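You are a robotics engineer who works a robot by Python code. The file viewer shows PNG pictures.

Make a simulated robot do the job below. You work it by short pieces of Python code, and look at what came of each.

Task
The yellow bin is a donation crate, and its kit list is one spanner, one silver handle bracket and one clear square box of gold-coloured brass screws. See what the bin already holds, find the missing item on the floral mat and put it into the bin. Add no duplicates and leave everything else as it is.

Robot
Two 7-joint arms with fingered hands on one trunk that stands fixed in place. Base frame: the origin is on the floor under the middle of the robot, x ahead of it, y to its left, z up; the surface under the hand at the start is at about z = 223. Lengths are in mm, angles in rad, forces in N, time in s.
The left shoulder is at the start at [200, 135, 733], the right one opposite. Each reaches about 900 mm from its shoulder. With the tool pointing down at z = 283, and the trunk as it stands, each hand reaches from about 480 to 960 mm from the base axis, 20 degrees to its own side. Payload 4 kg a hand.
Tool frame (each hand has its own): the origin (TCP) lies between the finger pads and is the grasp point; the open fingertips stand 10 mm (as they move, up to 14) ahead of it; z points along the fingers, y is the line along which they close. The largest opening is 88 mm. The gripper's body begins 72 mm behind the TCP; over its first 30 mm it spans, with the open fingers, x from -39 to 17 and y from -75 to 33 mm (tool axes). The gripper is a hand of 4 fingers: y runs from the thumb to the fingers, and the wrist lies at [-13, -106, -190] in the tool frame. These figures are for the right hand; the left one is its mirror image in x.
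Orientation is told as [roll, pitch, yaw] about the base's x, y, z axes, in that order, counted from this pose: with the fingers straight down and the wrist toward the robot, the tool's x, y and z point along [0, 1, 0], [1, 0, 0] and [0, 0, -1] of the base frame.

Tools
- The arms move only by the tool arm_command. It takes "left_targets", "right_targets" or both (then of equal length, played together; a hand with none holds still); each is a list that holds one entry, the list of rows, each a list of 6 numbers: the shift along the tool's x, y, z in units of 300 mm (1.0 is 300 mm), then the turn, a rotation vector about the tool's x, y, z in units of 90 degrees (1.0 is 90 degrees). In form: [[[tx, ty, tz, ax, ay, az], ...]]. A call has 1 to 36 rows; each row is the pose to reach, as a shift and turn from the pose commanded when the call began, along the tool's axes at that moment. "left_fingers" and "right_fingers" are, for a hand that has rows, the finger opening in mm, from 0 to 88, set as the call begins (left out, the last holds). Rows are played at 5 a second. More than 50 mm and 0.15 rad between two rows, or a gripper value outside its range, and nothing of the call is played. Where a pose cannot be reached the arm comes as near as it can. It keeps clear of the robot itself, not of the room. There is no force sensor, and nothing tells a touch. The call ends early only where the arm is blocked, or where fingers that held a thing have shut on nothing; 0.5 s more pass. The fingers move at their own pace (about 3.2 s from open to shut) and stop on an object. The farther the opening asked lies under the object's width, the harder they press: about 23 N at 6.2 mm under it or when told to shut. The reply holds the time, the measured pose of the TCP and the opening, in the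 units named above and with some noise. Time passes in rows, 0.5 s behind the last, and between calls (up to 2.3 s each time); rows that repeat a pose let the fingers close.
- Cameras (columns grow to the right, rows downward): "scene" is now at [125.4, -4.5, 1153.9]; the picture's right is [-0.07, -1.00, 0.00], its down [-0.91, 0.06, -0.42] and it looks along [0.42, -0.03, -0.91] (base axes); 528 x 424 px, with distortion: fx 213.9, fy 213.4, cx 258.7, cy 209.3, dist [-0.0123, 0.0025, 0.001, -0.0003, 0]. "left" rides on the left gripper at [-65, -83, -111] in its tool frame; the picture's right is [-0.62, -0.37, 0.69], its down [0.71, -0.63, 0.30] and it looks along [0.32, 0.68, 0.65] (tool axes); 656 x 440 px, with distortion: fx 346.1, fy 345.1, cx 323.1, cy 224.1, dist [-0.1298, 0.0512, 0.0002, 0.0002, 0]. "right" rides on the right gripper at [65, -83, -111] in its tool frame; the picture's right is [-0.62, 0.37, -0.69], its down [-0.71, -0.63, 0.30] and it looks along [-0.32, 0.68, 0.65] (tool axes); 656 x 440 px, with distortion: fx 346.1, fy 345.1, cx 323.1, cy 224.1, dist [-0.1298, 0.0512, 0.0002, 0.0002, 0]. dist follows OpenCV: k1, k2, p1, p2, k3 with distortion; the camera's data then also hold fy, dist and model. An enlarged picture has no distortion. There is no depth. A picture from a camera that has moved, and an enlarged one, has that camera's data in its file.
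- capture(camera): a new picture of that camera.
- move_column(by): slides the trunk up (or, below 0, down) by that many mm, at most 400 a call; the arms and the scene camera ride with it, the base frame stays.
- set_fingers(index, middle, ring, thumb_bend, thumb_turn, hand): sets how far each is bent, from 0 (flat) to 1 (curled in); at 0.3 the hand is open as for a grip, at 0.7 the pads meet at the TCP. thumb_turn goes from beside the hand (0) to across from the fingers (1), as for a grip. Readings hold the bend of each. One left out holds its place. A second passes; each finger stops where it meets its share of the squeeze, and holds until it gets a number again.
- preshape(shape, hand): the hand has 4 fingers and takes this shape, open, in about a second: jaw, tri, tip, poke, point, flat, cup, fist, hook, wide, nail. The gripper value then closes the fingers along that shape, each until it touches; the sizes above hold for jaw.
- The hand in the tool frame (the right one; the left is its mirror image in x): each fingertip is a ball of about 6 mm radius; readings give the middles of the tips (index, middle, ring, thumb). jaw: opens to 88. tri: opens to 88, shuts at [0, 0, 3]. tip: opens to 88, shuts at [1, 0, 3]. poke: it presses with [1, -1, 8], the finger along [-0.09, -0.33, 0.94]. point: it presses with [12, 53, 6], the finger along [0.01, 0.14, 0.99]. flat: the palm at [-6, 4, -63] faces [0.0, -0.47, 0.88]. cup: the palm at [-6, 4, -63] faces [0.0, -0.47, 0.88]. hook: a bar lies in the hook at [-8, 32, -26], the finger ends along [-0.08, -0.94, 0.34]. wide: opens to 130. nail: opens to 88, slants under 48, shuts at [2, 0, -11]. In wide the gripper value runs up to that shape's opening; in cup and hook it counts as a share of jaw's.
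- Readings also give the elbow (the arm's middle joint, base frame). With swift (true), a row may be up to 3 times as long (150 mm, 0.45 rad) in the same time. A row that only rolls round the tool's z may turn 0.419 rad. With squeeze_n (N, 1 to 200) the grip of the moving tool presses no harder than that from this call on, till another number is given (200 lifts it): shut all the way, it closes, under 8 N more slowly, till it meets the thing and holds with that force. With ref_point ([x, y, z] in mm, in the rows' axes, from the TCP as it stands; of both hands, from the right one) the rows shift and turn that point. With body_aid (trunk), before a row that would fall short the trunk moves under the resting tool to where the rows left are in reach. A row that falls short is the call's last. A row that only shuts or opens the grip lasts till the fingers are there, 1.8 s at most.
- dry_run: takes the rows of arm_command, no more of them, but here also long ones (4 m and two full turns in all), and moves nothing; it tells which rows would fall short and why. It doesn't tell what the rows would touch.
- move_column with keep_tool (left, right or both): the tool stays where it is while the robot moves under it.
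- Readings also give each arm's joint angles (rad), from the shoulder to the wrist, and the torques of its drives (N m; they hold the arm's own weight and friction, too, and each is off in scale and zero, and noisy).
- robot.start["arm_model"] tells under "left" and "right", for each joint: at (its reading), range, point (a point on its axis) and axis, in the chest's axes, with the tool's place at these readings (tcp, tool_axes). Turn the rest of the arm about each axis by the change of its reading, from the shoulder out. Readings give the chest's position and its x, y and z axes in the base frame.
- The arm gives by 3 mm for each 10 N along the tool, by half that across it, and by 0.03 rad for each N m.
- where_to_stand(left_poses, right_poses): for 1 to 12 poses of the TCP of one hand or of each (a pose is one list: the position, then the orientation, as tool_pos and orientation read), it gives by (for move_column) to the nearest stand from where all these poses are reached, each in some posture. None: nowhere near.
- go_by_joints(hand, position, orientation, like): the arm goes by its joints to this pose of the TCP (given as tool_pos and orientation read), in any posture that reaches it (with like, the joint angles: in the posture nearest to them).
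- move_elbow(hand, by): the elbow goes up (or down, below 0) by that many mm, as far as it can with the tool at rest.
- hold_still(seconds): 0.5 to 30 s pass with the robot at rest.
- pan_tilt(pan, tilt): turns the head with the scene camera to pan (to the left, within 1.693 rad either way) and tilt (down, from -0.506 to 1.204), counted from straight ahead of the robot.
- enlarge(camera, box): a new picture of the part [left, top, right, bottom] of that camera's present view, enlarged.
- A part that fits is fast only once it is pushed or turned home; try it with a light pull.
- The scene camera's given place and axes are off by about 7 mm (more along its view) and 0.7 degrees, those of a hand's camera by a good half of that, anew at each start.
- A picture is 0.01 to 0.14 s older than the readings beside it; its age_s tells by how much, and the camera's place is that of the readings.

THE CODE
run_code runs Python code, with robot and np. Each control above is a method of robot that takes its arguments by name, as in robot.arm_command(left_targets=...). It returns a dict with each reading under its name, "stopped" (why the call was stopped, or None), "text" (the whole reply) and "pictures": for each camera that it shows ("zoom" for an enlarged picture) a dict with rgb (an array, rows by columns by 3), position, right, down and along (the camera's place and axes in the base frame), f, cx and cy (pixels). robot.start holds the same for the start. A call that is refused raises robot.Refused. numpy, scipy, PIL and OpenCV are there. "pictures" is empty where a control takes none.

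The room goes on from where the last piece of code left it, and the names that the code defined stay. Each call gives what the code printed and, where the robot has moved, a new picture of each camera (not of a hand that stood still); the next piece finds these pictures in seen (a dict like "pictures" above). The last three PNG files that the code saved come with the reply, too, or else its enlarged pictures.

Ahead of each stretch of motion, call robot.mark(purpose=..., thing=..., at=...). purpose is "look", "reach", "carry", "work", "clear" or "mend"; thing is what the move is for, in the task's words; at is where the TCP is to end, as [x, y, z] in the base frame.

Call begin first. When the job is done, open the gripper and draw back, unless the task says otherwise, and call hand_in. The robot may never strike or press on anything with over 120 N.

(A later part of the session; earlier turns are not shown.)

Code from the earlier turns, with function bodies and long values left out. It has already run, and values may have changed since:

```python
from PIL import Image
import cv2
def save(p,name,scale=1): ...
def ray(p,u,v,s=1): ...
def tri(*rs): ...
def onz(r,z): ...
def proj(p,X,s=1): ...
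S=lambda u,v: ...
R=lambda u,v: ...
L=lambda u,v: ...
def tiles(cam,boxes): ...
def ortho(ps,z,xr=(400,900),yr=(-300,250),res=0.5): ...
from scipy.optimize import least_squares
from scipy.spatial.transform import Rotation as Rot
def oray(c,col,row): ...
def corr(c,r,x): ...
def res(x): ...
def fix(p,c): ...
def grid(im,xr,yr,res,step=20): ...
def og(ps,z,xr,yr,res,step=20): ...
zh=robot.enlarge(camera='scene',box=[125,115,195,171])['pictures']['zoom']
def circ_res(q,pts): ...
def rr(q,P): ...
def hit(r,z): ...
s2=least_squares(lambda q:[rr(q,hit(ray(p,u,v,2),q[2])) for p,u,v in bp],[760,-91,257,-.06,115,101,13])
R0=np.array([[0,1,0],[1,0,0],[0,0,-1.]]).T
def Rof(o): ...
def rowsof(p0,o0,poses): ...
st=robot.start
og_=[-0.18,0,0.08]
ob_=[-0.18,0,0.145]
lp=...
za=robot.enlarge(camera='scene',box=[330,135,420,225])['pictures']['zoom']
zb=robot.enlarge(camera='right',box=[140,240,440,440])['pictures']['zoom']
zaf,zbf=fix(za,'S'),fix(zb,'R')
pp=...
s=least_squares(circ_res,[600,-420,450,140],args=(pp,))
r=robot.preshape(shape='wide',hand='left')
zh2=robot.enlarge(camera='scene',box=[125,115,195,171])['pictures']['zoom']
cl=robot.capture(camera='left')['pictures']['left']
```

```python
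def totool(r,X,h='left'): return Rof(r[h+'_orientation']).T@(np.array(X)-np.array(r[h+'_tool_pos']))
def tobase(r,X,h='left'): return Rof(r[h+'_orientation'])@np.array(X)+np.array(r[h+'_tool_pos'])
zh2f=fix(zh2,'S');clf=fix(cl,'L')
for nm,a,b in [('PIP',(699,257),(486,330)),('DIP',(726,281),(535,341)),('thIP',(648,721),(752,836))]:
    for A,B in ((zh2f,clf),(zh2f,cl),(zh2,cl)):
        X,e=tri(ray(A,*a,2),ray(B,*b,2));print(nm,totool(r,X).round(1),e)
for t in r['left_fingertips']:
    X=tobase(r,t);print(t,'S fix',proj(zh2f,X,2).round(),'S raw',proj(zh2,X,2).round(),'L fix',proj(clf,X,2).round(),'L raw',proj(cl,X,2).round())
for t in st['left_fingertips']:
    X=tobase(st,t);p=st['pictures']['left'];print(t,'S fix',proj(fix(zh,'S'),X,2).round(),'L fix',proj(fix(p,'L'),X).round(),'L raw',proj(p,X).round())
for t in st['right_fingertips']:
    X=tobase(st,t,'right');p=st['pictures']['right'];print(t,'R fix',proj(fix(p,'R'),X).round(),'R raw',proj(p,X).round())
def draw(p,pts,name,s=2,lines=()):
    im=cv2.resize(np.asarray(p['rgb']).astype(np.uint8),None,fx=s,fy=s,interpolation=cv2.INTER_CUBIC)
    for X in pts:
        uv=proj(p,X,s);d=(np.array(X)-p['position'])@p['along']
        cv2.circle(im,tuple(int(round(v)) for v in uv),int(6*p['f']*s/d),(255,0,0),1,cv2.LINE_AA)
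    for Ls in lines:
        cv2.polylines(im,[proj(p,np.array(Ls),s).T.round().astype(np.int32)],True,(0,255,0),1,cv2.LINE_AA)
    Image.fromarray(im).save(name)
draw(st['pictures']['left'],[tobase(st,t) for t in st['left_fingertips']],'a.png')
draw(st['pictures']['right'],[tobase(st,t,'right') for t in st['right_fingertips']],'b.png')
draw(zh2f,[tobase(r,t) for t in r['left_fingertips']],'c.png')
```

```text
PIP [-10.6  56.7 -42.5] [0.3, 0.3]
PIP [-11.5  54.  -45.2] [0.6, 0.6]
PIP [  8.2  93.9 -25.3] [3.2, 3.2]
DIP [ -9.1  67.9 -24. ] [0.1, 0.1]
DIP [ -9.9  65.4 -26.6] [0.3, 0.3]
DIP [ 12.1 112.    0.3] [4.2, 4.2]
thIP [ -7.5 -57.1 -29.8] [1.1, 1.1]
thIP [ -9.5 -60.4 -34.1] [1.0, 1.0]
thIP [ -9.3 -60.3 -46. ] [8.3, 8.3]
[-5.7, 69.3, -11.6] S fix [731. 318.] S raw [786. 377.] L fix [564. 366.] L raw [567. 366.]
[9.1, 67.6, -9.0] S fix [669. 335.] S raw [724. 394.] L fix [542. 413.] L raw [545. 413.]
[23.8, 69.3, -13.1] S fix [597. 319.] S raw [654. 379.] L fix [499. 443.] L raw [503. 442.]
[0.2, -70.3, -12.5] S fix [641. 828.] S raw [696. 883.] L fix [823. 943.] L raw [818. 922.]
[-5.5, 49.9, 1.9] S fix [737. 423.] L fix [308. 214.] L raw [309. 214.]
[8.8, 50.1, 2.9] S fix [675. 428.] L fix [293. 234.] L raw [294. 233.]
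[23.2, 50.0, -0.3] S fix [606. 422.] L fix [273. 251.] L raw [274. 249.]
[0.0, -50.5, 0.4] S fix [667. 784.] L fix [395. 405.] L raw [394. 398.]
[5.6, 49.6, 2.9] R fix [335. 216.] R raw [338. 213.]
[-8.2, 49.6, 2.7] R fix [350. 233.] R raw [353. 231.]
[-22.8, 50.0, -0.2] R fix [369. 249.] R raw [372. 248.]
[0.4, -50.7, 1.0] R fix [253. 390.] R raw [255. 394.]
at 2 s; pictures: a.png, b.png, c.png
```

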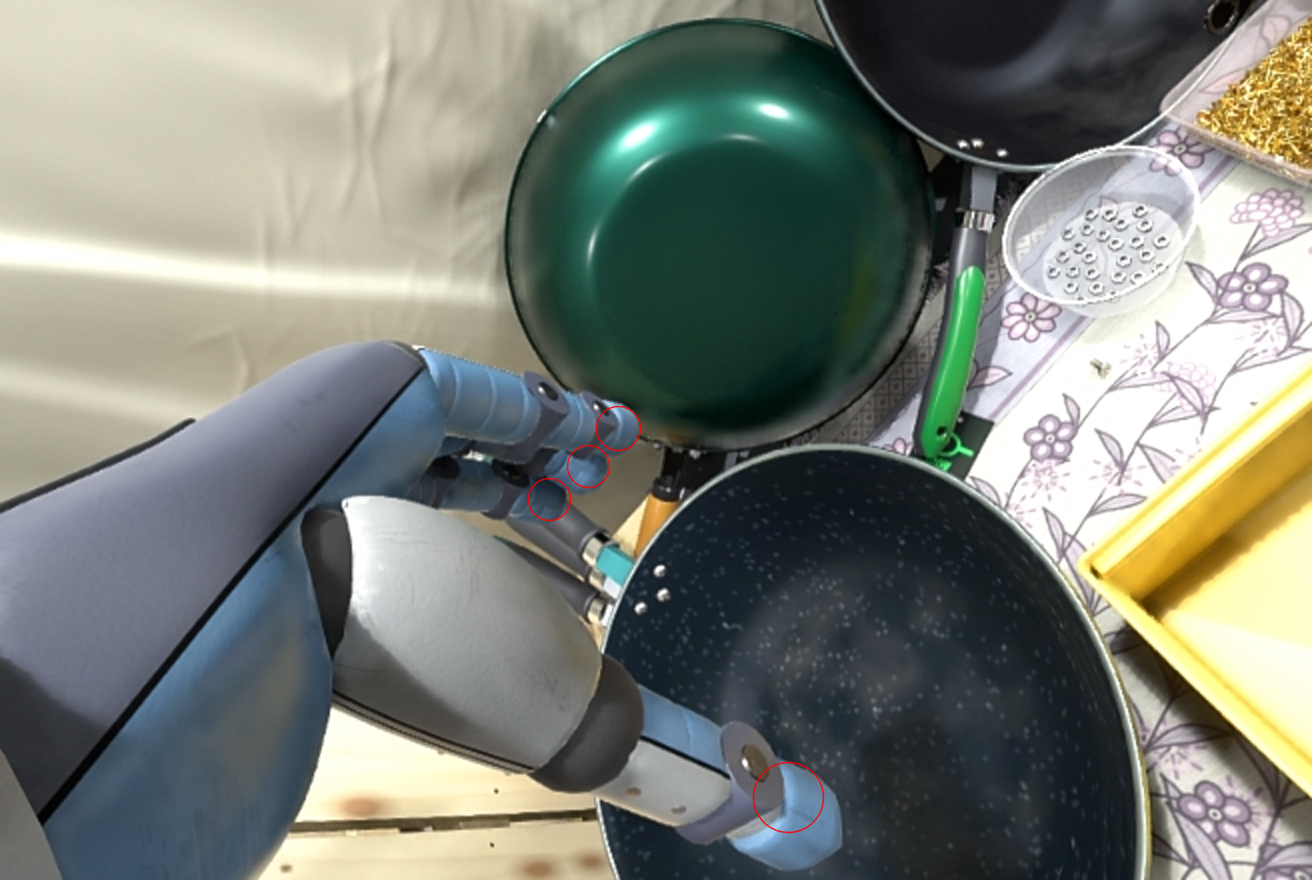

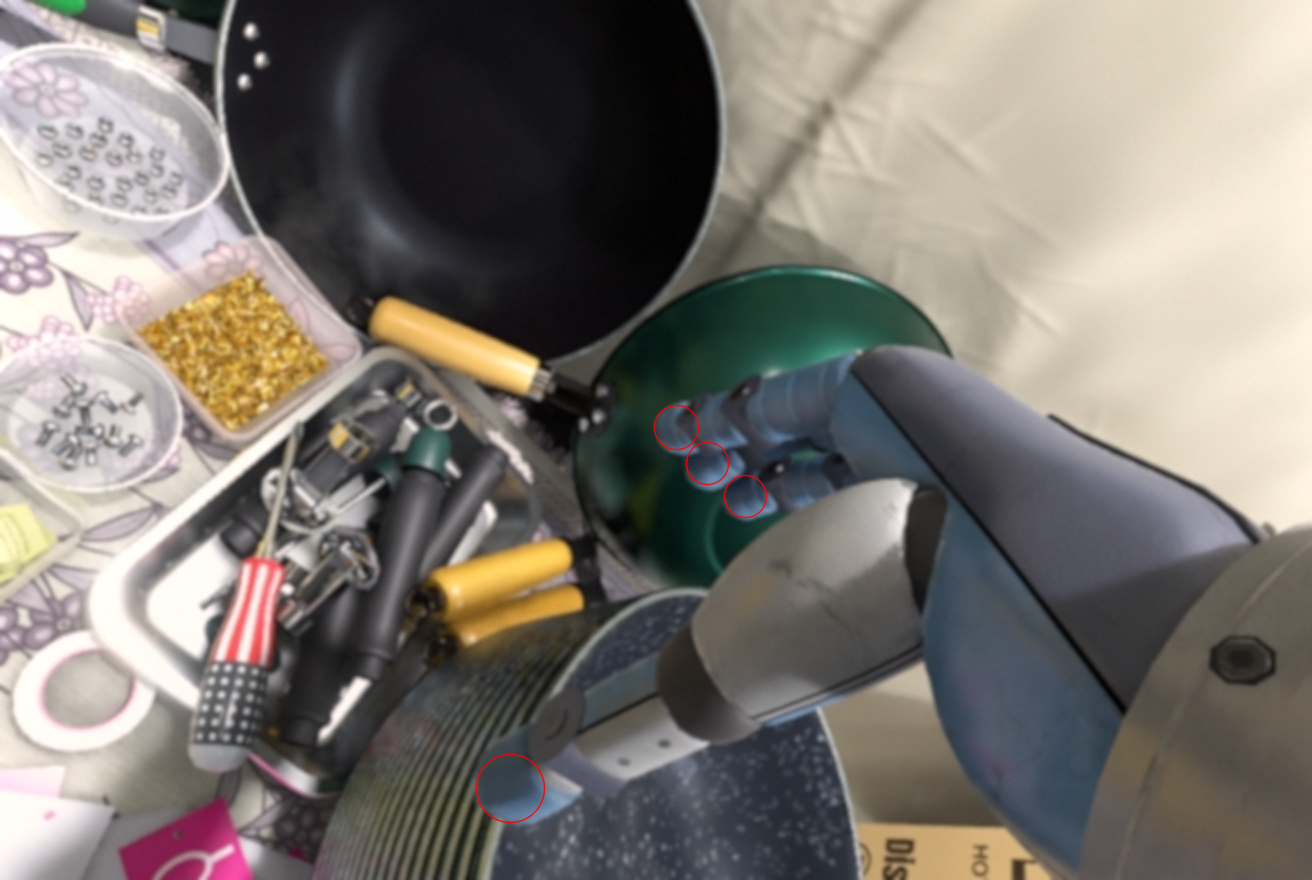

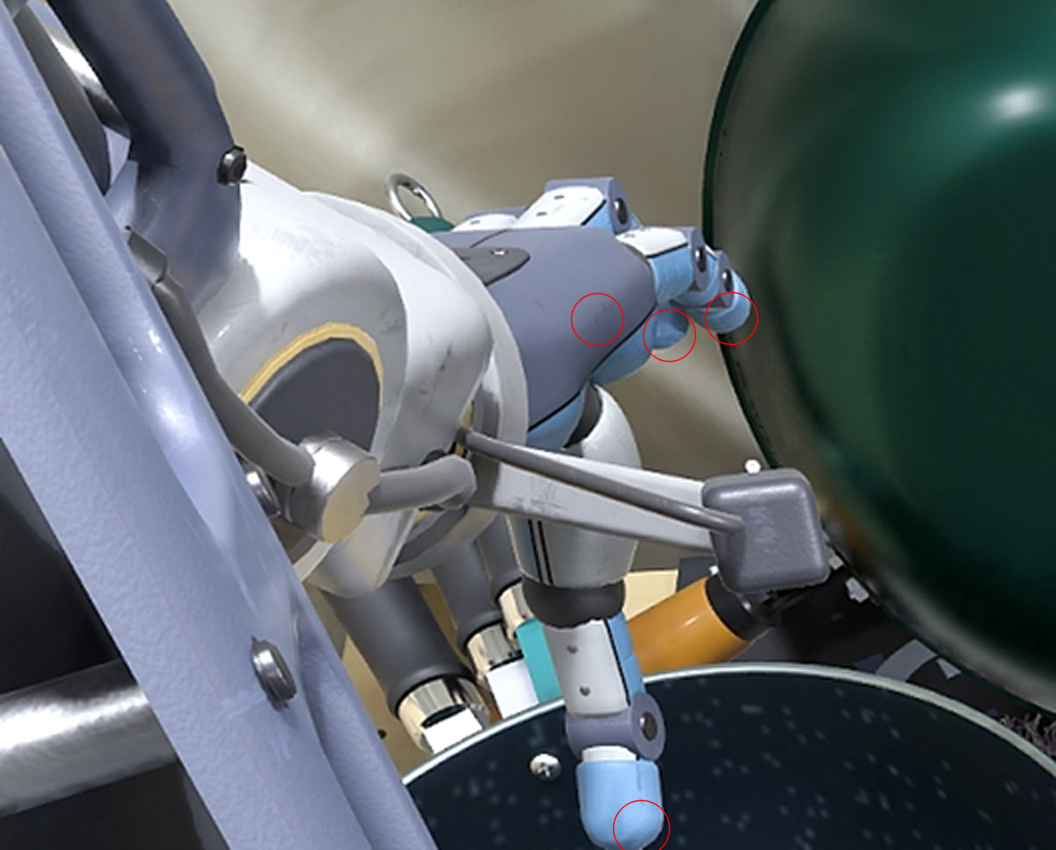

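```python
def ease(n): 
    t=np.arange(1,n+1)/n; return t*t*(3-2*t)
def bez(P,n):
    P=[np.array(p,float) for p in P]
    def ev(t):
        Q=P
        while len(Q)>1: Q=[a*(1-t)+b*t for a,b in zip(Q,Q[1:])]
        return Q[0]
    D=np.array([ev(t) for t in np.linspace(0,1,400)]);s=np.r_[0,np.cumsum(np.linalg.norm(np.diff(D,axis=0),axis=1))]
    return [np.array([np.interp(e*s[-1],s,D[:,k]) for k in range(3)]) for e in ease(n)]
OG=np.array([-0.07,0.02,-0.063])
p0=np.array(r['left_tool_pos']);o0=np.array(r['left_orientation'])
n=19
path=bez([p0,[755,-90,440],[760,-93,287]],n)
lp=[(p,o0+(OG-o0)*e) for p,e in zip(path,ease(n))]
print(max(np.linalg.norm(np.diff([p0]+path,axis=0),axis=1)))
extra=[([760,-93,243],OG),([750,-85,330],OG),([680,-40,395],OG),([528,133,395],[-0.07,0.02,0]),([528,133,320],[-0.07,0.02,0]),([528,133,245],[-0.07,0.02,0]),([528,133,400],[-0.07,0.02,0]),([545,133,450],[-0.07,0.02,0])]
for dy in (0,-40,-70):
    e2=np.r_[ease(12),np.ones(n-12+len(extra))]
    rp=[(np.array(r['right_tool_pos'])+[0,dy*e,0],r['right_orientation']) for e in e2]
    print(dy,robot.dry_run(left_targets=rowsof(p0,o0,lp+extra),right_targets=rowsof(r['right_tool_pos'],r['right_orientation'],rp))['text'])
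```

```text
41.87318284183169
0 left hand would fall short: row 23, 24, 25, 26 (row 23: joint 5 at its end (1 is at the shoulder); short by 40.0 mm and 0.017 rad; another posture of the arm reaches the last pose; with body_aid the robot looks for a place from which the rows are in reach)
left fingertips at the last pose, as now bent (base frame): [[615.0, 129.0, 462.0], [613.0, 143.0, 459.0], [615.0, 157.0, 462.0], [475.0, 134.0, 465.0]]
right fingertips at the last pose, as now bent (base frame): [[667.0, -222.0, 604.0], [668.0, -236.0, 603.0], [668.0, -250.0, 606.0], [568.0, -227.0, 605.0]]
-40 left hand would fall short: row 23, 24, 25, 26 (row 23: joint 5 at its end (1 is at the shoulder); short by 40.0 mm and 0.017 rad; another posture of the arm reaches the last pose; with body_aid the robot looks for a place from which the rows are in reach)
left fingertips at the last pose, as now bent (base frame): [[615.0, 129.0, 462.0], [613.0, 143.0, 459.0], [615.0, 157.0, 462.0], [475.0, 134.0, 465.0]]
right fingertips at the last pose, as now bent (base frame): [[667.0, -262.0, 604.0], [668.0, -276.0, 603.0], [668.0, -290.0, 606.0], [568.0, -267.0, 605.0]]
-70 left hand would fall short: row 23, 24, 25, 26 (row 23: joint 5 at its end (1 is at the shoulder); short by 40.0 mm and 0.017 rad; another posture of the arm reaches the last pose; with body_aid the robot looks for a place from which the rows are in reach)
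left fingertips at the last pose, as now bent (base frame): [[615.0, 129.0, 462.0], [613.0, 143.0, 459.0], [615.0, 157.0, 462.0], [475.0, 134.0, 465.0]]
right fingertips at the last pose, as now bent (base frame): [[667.0, -292.0, 604.0], [668.0, -306.0, 603.0], [668.0, -320.0, 606.0], [568.0, -297.0, 605.0]]
at 2 s; pictures: scene
```

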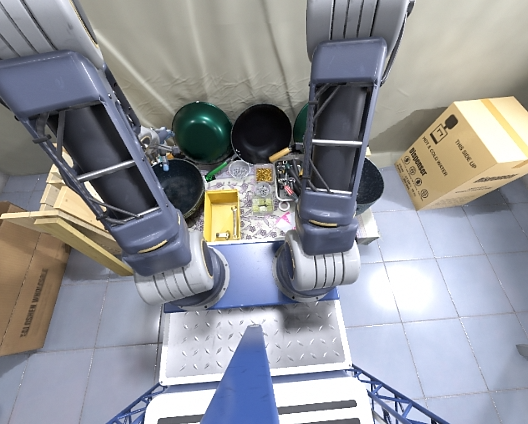

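```python
def trial(OG,OB,dy=0,n1=12,n2=12):
    path=bez([p0,[755,-90,440],[760,-93,287]],n1)
    lp=[(p,o0+(OG-o0)*e) for p,e in zip(path,ease(n1))]+[([760,-93,243],OG),([760,-93,270],OG)]
    path=bez([[760,-93,270],[760,-93,400],[700,-30,400],[528,133,395]],n2)
    lp+=[(p,OG+(OB-OG)*e) for p,e in zip(path,ease(n2))]
    lp+=[([528,133,z],OB) for z in (345,295,245,320,400)]+[([545,133,450],OB)]
    kw={}
    if dy: kw['right_targets']=rowsof(r['right_tool_pos'],r['right_orientation'],[(np.array(r['right_tool_pos'])+[0,dy,0],r['right_orientation'])]*len(lp))
    return robot.dry_run(left_targets=rowsof(p0,o0,lp),**kw)['text'].split('\n')[0]
for roll in (0,-0.07,-0.12,-0.18):
    for dy in (0,-70):
        print(roll,dy,trial(np.array([roll,.02,-.063]),np.array([roll,.02,0]),dy))
```

```text
0 0 left hand would fall short: row 20, 24, 25, 26, 27, 28, 29, 30, 31 (row 20: the arm would meet the other arm; short by 51.0 mm and 0.0 rad; another posture of the arm reaches the last pose; with body_aid the robot looks for a place from which the rows are in reach)
0 -70 left hand would fall short: row 24, 25, 26, 27, 28, 29, 30, 31 (row 24: joint 5 at its end (1 is at the shoulder); short by 10.0 mm and 0.0 rad; another posture of the arm reaches the last pose; with body_aid the robot looks for a place from which the rows are in reach)
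-0.07 0 left hand would fall short: row 24, 25, 26, 27, 28, 29, 30, 31 (row 24: joint 5 at its end (1 is at the shoulder); short by 4.0 mm and 0.0 rad; another posture of the arm reaches the last pose; with body_aid the robot looks for a place from which the rows are in reach)
-0.07 -70 left hand would fall short: row 24, 25, 26, 27, 28, 29, 30, 31 (row 24: joint 5 at its end (1 is at the shoulder); short by 4.0 mm and 0.0 rad; another posture of the arm reaches the last pose; with body_aid the robot looks for a place from which the rows are in reach)
-0.12 0 left hand would fall short: row 27, 28, 29, 30, 31 (row 27: joint 5 at its end (1 is at the shoulder); short by 40.0 mm and 0.0 rad; another posture of the arm reaches the last pose; with body_aid the robot looks for a place from which the rows are in reach)
-0.12 -70 left hand would fall short: row 27, 28, 29, 30, 31 (row 27: joint 5 at its end (1 is at the shoulder); short by 38.0 mm and 0.0 rad; another posture of the arm reaches the last pose; with body_aid the robot looks for a place from which the rows are in reach)
-0.18 0 every row is in reach
-0.18 -70 every row is in reach
at 2 s; pictures: scene
```

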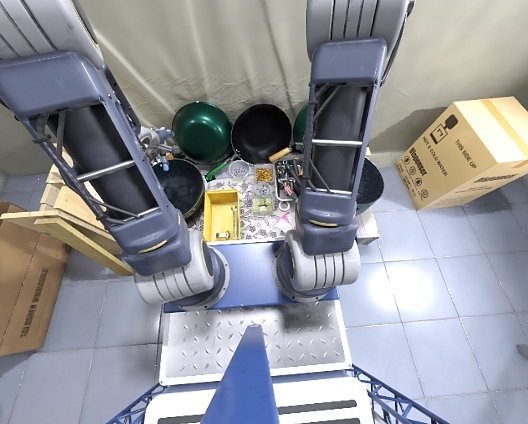

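```python
am=robot.start['arm_model']['left']
AT=np.array(am['at']);RG=np.array(am['range']);PT=np.array(am['point']);AX=np.array(am['axis']);AX/=np.linalg.norm(AX,axis=1)[:,None]
TA=np.array(am['tool_axes']).T
chest=np.array([201.3,0.5,792.2])
def fk(q,full=False):
    Rm=np.eye(3);t=np.zeros(3);pts=[]
    for i in range(7):
        pts.append(Rm@PT[i]+t+chest)
        Ri=Rot.from_rotvec(AX[i]*(q[i]-AT[i])).as_matrix()
        t=t+Rm@(PT[i]-Ri@PT[i]);Rm=Rm@Ri
    out=(Rm@np.array(am['tcp'])+t+chest,Rm@TA)
    return out+(pts,) if full else out
def err(q,p,Rt):
    a,B=fk(q);return np.r_[(p-a)/300,Rot.from_matrix(Rt@B.T).as_rotvec()]
def ik(q,p,o,it=60):
    q=np.array(q,float);Rt=Rof(o);p=np.array(p,float)
    for _ in range(it):
        e=err(q,p,Rt)
        if np.linalg.norm(e)<1e-4:break
        J=np.array([(e-err(q+1e-5*np.eye(7)[i],p,Rt))/1e-5 for i in range(7)]).T
        dq=J.T@np.linalg.solve(J@J.T+1e-4*np.eye(6),e);dq*=min(1,.15/np.abs(dq).max())
        q=np.clip(q+dq,RG[:,0],RG[:,1])
    return q,np.linalg.norm(err(q,p,Rt))
np.set_printoptions(suppress=True,linewidth=200)
q0=np.array(r['left_joint angles']);print(fk(q0)[0])
OG=np.array([-0.06,0.02,-0.063]);OB=np.array([-0.06,.02,0])
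seq=[(p,o0+(OG-o0)*e) for p,e in zip(bez([p0,[755,-90,440],[760,-93,287]],8),ease(8))]+[([760,-93,243],OG)]
seq+=[(p,OG+(OB-OG)*e) for p,e in zip(bez([[760,-93,270],[760,-93,400],[700,-30,400],[528,133,395]],8),ease(8))]+[([528,133,z],OB) for z in (320,245,400)]
for qs in (q0,q0*[1,1,1,1,1,-1,1]+[0,0,0,0,-np.pi,0,np.pi]):
    q=qs.copy();print()
    for p,o in seq:
        q,e=ik(q,p,o);print(np.round(p),q.round(2),round(e,4),fk(q,1)[2][3].round())
```

```text
[598.35610133 244.61403329 641.40573963]

[607. 226. 628.] [ 0.13  0.42 -0.23  2.39  2.36  0.4  -2.62] 0.0 [ 379.  167. 1107.]
[630. 178. 598.] [-0.05  0.53 -0.26  2.36  2.59  0.44 -2.7 ] 0.0 [ 414.  134. 1085.]
[660. 113. 554.] [-0.24  0.7  -0.27  2.26  2.82  0.47 -2.72] 0.0001 [ 454.   82. 1045.]
[694.  41. 497.] [-0.49  0.92 -0.37  2.07  2.86  0.46 -2.51] 0.0001 [478.   1. 983.]
[726. -25. 432.] [-0.65  1.16 -0.43  1.82  2.86  0.41 -2.3 ] 0.0001 [483. -60. 907.]
[748. -71. 365.] [-0.71  1.38 -0.44  1.56  2.86  0.33 -2.15] 0.0001 [484. -86. 831.]
[758. -91. 310.] [-0.71  1.54 -0.46  1.35  2.86  0.28 -2.07] 0.0001 [484. -88. 770.]
[760. -93. 287.] [-0.71  1.61 -0.46  1.27  2.86  0.27 -2.04] 0.0001 [483. -86. 746.]
[760 -93 243] [-0.71  1.75 -0.5   1.12  2.86  0.24 -1.97] 0.0001 [477. -78. 698.]
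[760. -93. 287.] [-0.73  1.62 -0.49  1.28  2.83  0.28 -1.98] 0.0 [480. -89. 744.]
[753. -86. 331.] [-0.74  1.49 -0.49  1.44  2.8   0.31 -1.99] 0.0 [478. -97. 789.]
[722. -55. 376.] [-0.78  1.36 -0.53  1.7   2.8   0.44 -2.01] 0.0 [ 468. -105.  838.]
[672.  -5. 393.] [-0.82  1.31 -0.59  1.97  2.84  0.65 -2.05] 0.0 [ 459. -110.  855.]
[619.  46. 396.] [-0.83  1.35 -0.63  2.17  2.86  0.88 -2.07] 0.0007 [ 459. -113.  844.]
[573.  90. 396.] [-0.84  1.45 -0.69  2.32  2.86  1.11 -2.03] 0.0146 [ 458. -119.  808.]
[540. 121. 395.] [-0.82  1.54 -0.71  2.41  2.86  1.28 -2.03] 0.0379 [ 464. -112.  777.]
[528. 133. 395.] [-0.79  1.56 -0.7   2.44  2.86  1.34 -2.05] 0.0478 [ 470. -105.  768.]
[528 133 320] [-0.55  1.6  -0.46  2.26  2.86  1.27 -2.36] 0.1913 [515. -38. 751.]
[528 133 245] [-0.07  1.65 -0.12  2.04  2.86  1.18 -2.93] 0.2132 [556. 113. 727.]
[528 133 400] [-0.38  1.29 -0.39  2.45  2.86  1.22 -2.6 ] 0.0793 [536.  17. 859.]

[607. 226. 628.] [ 0.13  0.42 -0.23  2.39 -0.78 -0.4   0.52] 0.0 [ 379.  167. 1107.]
[630. 178. 598.] [-0.05  0.53 -0.26  2.36 -0.55 -0.44  0.44] 0.0 [ 414.  134. 1085.]
[660. 113. 554.] [-0.24  0.7  -0.27  2.26 -0.32 -0.47  0.42] 0.0001 [ 454.   82. 1045.]
[694.  41. 497.] [-0.4   0.9  -0.26  2.07 -0.15 -0.45  0.43] 0.0 [484.  26. 989.]
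[726. -25. 432.] [-0.51  1.11 -0.25  1.82 -0.02 -0.38  0.46] 0.0 [501. -21. 920.]
[748. -71. 365.] [-0.57  1.33 -0.25  1.56  0.06 -0.31  0.47] 0.0 [508. -49. 846.]
[758. -91. 310.] [-0.58  1.49 -0.26  1.35  0.11 -0.27  0.48] 0.0 [508. -55. 785.]
[760. -93. 287.] [-0.58  1.56 -0.26  1.27  0.12 -0.26  0.49] 0.0 [508. -54. 761.]
[760 -93 243] [-0.58  1.69 -0.28  1.12  0.15 -0.23  0.49] 0.0 [502. -49. 714.]
[760. -93. 287.] [-0.58  1.56 -0.26  1.28  0.12 -0.26  0.49] 0.0 [507. -54. 761.]
[753. -86. 331.] [-0.58  1.43 -0.25  1.44  0.09 -0.29  0.48] 0.0 [508. -55. 810.]
[722. -55. 376.] [-0.56  1.27 -0.24  1.7   0.05 -0.4   0.48] 0.0 [506. -44. 866.]
[672.  -5. 393.] [-0.51  1.18 -0.23  1.97 -0.01 -0.59  0.48] 0.0 [508. -26. 896.]
[619.  46. 396.] [-0.44  1.17 -0.25  2.17 -0.06 -0.8   0.48] 0.0 [517.  -5. 900.]
[573.  90. 396.] [-0.38  1.21 -0.28  2.32 -0.12 -1.    0.47] 0.0 [529.  16. 888.]
[540. 121. 395.] [-0.32  1.26 -0.3   2.41 -0.17 -1.14  0.45] 0.0 [540.  36. 871.]
[528. 133. 395.] [-0.29  1.28 -0.32  2.44 -0.19 -1.2   0.45] 0.0 [544.  44. 863.]
[528 133 320] [-0.28  1.49 -0.27  2.25 -0.12 -1.22  0.44] 0.0 [551.  46. 786.]
[528 133 245] [-0.26  1.69 -0.23  2.03 -0.07 -1.19  0.43] 0.0 [544.  52. 716.]
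[528 133 400] [-0.3   1.26 -0.32  2.45 -0.2  -1.19  0.45] 0.0 [542.  44. 869.]
at 2 s; pictures: none, as the robot has not moved
```

```python
HOV=[760,-93,305]
qh,e=ik([-0.55,1.49,-0.2,1.35,0.11,-0.27,0.48],HOV,OG);print(qh.round(3),e)
for t in np.linspace(0,1,16):
    a,B,pts=fk(q0+(qh-q0)*t,True)
    print(round(t,2),a.round(),'thumb',(a+B@[0,-70,-12]).round(),'mid',(a+B@[9,68,-9]).round(),'cam',(a+B@[-65,-83,-111]).round(),'elbow',pts[3].round())
```

```text
[-0.574  1.508 -0.247  1.327  0.12  -0.261  0.463] 1.5880544326035372e-06
0.0 [598. 245. 641.] thumb [528. 245. 653.] mid [666. 254. 650.] cam [515. 180. 752.] elbow [ 362.  178. 1114.]
0.07 [611. 229. 621.] thumb [542. 230. 638.] mid [680. 238. 625.] cam [536. 168. 740.] elbow [ 387.  173. 1101.]
0.13 [623. 215. 600.] thumb [556. 216. 622.] mid [692. 224. 599.] cam [557. 156. 725.] elbow [ 411.  165. 1086.]
0.2 [635. 202. 579.] thumb [569. 203. 605.] mid [703. 211. 573.] cam [578. 143. 708.] elbow [ 434.  156. 1069.]
0.27 [648. 190. 557.] thumb [583. 189. 587.] mid [715. 200. 548.] cam [597. 127. 688.] elbow [ 455.  143. 1050.]
0.33 [661. 177. 535.] thumb [597. 175. 567.] mid [728. 189. 524.] cam [616. 111. 666.] elbow [ 473.  129. 1031.]
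0.4 [675. 164. 513.] thumb [613. 160. 546.] mid [742. 177. 501.] cam [634.  93. 642.] elbow [ 490.  113. 1009.]
0.47 [691. 150. 491.] thumb [628. 144. 524.] mid [757. 163. 479.] cam [650.  73. 617.] elbow [503.  96. 987.]
0.53 [707. 133. 468.] thumb [644. 125. 500.] mid [774. 147. 458.] cam [665.  52. 591.] elbow [514.  77. 964.]
0.6 [723. 112. 446.] thumb [659. 104. 475.] mid [790. 127. 437.] cam [677.  28. 565.] elbow [522.  58. 939.]
0.67 [738.  88. 423.] thumb [673.  80. 450.] mid [806. 102. 418.] cam [687.   3. 540.] elbow [528.  38. 914.]
0.73 [752.  59. 400.] thumb [685.  52. 423.] mid [820.  72. 398.] cam [694. -24. 514.] elbow [530.  19. 888.]
0.8 [762.  26. 376.] thumb [694.  21. 397.] mid [830.  38. 378.] cam [697. -54. 490.] elbow [529.  -1. 861.]
0.87 [768. -10. 353.] thumb [699. -13. 370.] mid [836.  -1. 357.] cam [695. -84. 466.] elbow [525. -19. 834.]
0.93 [767. -51. 329.] thumb [698. -49. 344.] mid [836. -43. 335.] cam [ 688. -115.  443.] elbow [518. -37. 807.]
1.0 [760. -93. 305.] thumb [690. -88. 318.] mid [829. -88. 312.] cam [ 676. -146.  421.] elbow [509. -53. 780.]
at 2 s; pictures: none, as the robot has not moved
```

```python
robot.mark(purpose='reach',thing='clear square box of brass screws',at=[760,-93,243])
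r=robot.go_by_joints(hand='left',position=HOV,orientation=[float(v) for v in OG],like=[float(v) for v in qh]);print(r['text'])
def boxrim(q):
    pts=[]
    for k,(sx,sy) in enumerate([(1,1),(-1,1),(-1,-1),(1,-1)]):
        for a in np.linspace(0,np.pi/2,7)+k*np.pi/2:
            pts.append([sx*(q[4]/2-q[6])+q[6]*np.cos(a),sy*(q[5]/2-q[6])+q[6]*np.sin(a),0])
    return Rot.from_euler('z',q[3]).apply(pts)+q[:3]
tub=[[666.7+42.3*np.cos(a),-76.4+42.3*np.sin(a),246.7] for a in np.linspace(0,6.28,40)]
cl=robot.capture(camera='left')['pictures']['left']
tips=[tobase(r,t) for t in r['left_fingertips']];print(np.round(tips,1))
draw(cl,tips,'a.png',2,[boxrim(s2.x),tub])
zr2=robot.enlarge(camera='right',box=[0,90,240,270])['pictures']['zoom']
draw(fix(zr2,'R'),tips,'b.png',2,[boxrim(s2.x),tub])
```

```text
time: 7.1
left_tool_pos: [759.5, -91.5, 306.0]
left_orientation: [-0.062, 0.022, -0.061]
left_grip_width: 129.0
left_shape: wide
left_bend: [0.13, 0.15, 0.12, 0.0, 1.0]
left_fingertips: [[-5.5, 71.0, -11.6], [9.5, 71.0, -11.8], [23.0, 71.2, -14.2], [-0.4, -71.5, -13.0]]
left_joint angles: [-0.571, 1.501, -0.244, 1.337, 0.12, -0.267, 0.459]
left_joint torques: [0.74, -16.35, -1.33, -3.7, -0.09, -0.51, 0.05]
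left_elbow: [510.2, -52.9, 785.2]
right_tool_pos: [620.1, -226.7, 605.3]
right_orientation: [0.0, 0.002, 0.001]
right_grip_width: 87.8
right_shape: jaw
right_bend: [0.3, 0.3, 0.3, 0.3, 0.97]
right_fingertips: [[5.6, 49.6, 2.9], [-8.2, 49.6, 2.7], [-22.8, 50.0, -0.2], [0.4, -50.7, 1.0]]
right_joint angles: [-0.051, 0.538, -0.431, 2.361, 2.332, 0.517, -2.531]
right_joint torques: [2.07, -10.73, -1.3, -1.44, 0.01, 0.43, -0.18]
right_elbow: [414.2, -137.8, 1085.2]
trunk travel left (down, up): [-248.0, 522.0]
chest position: [201.5, 0.6, 792.6]
chest axes: [[1.0, 0.0, -0.0017], [0.0, 1.0, 0.0003], [0.0017, -0.0003, 1.0]]
head pan, tilt: [-0.07, 1.136]
[[ 830.3 -100.6  316.4]
 [ 831.2  -85.6  315.6]
 [ 832.3  -72.1  317.2]
 [ 688.5  -86.8  320.6]]
at 7 s; pictures: scene, left, a.png, b.png
```

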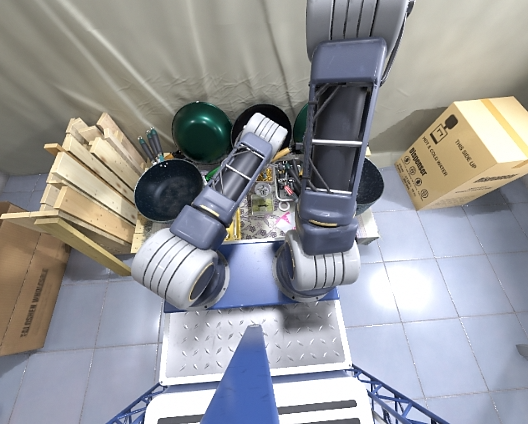

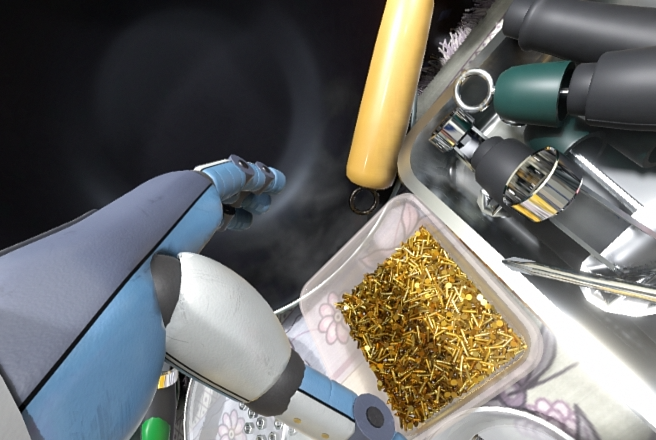

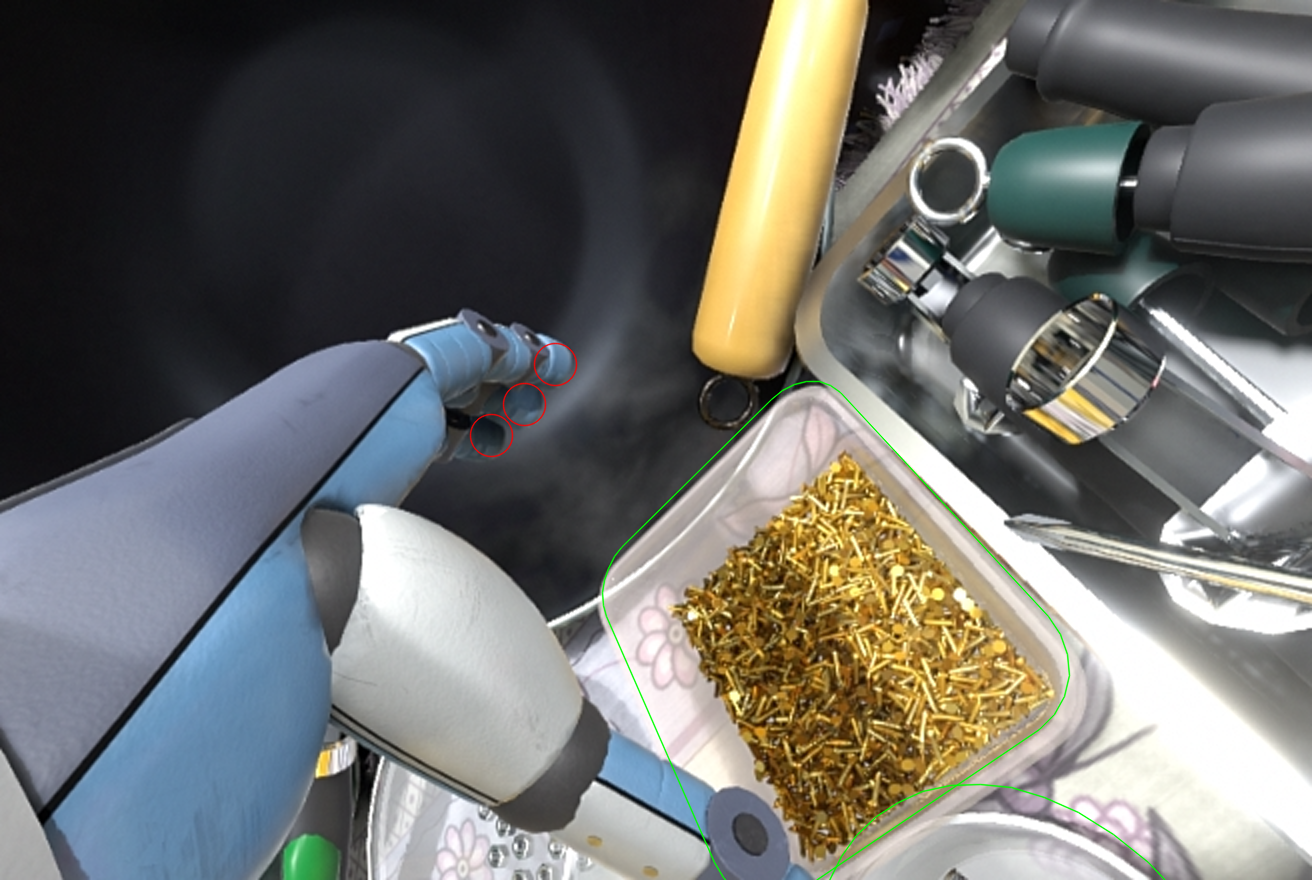

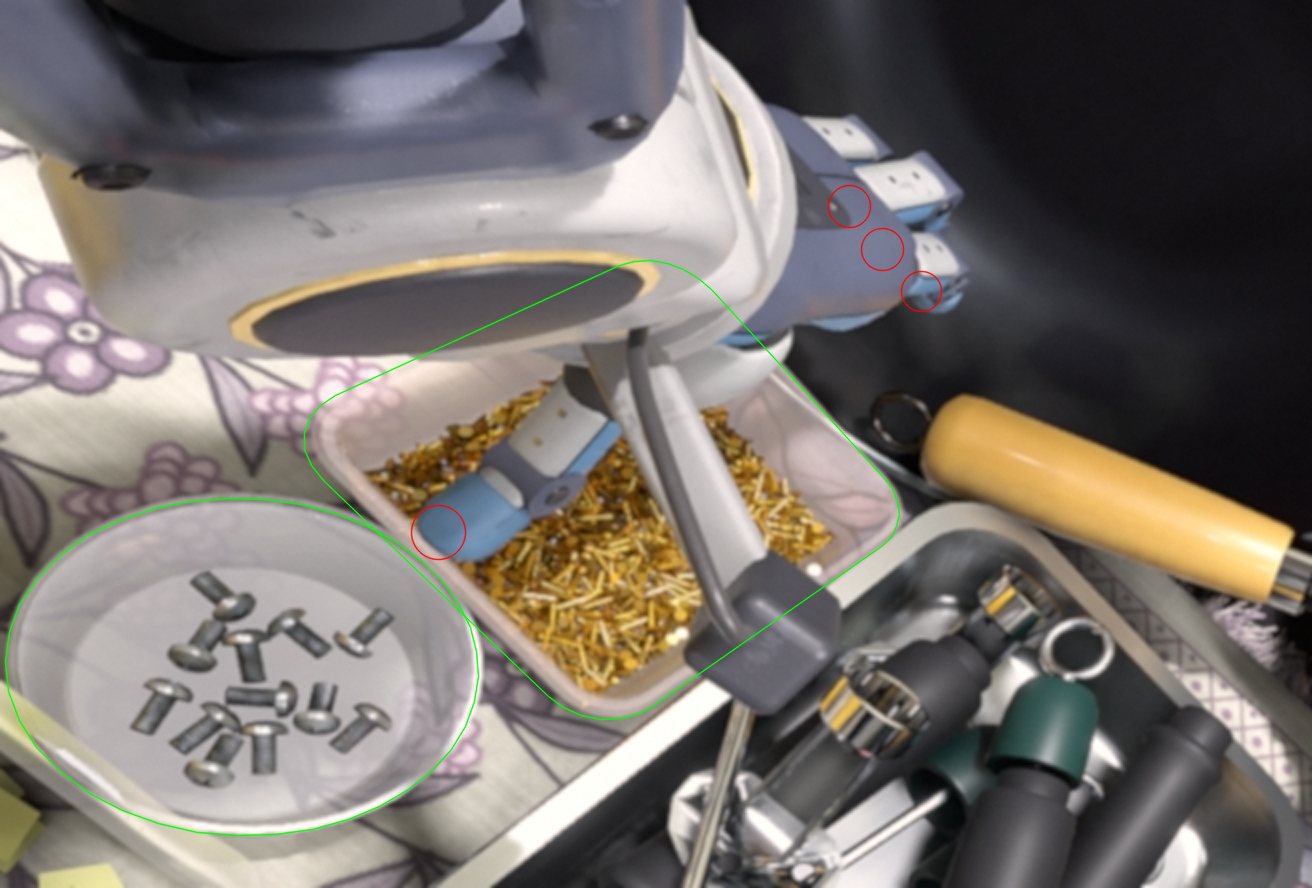

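```python
rh=r
zc=robot.enlarge(camera='left',box=[270,170,600,440])['pictures']['zoom'];save(zc,'a.png',2)
zc2=robot.enlarge(camera='left',box=[390,310,590,440])['pictures']['zoom'];save(zc2,'b.png',2)
zs2=robot.enlarge(camera='scene',box=[240,160,295,215])['pictures']['zoom'];save(zs2,'c.png',2)
print(zc['rgb'].shape,zc2['rgb'].shape)
```

```text
(444, 656, 3) (444, 656, 3)
at 7 s; pictures: a.png, b.png, c.png
```

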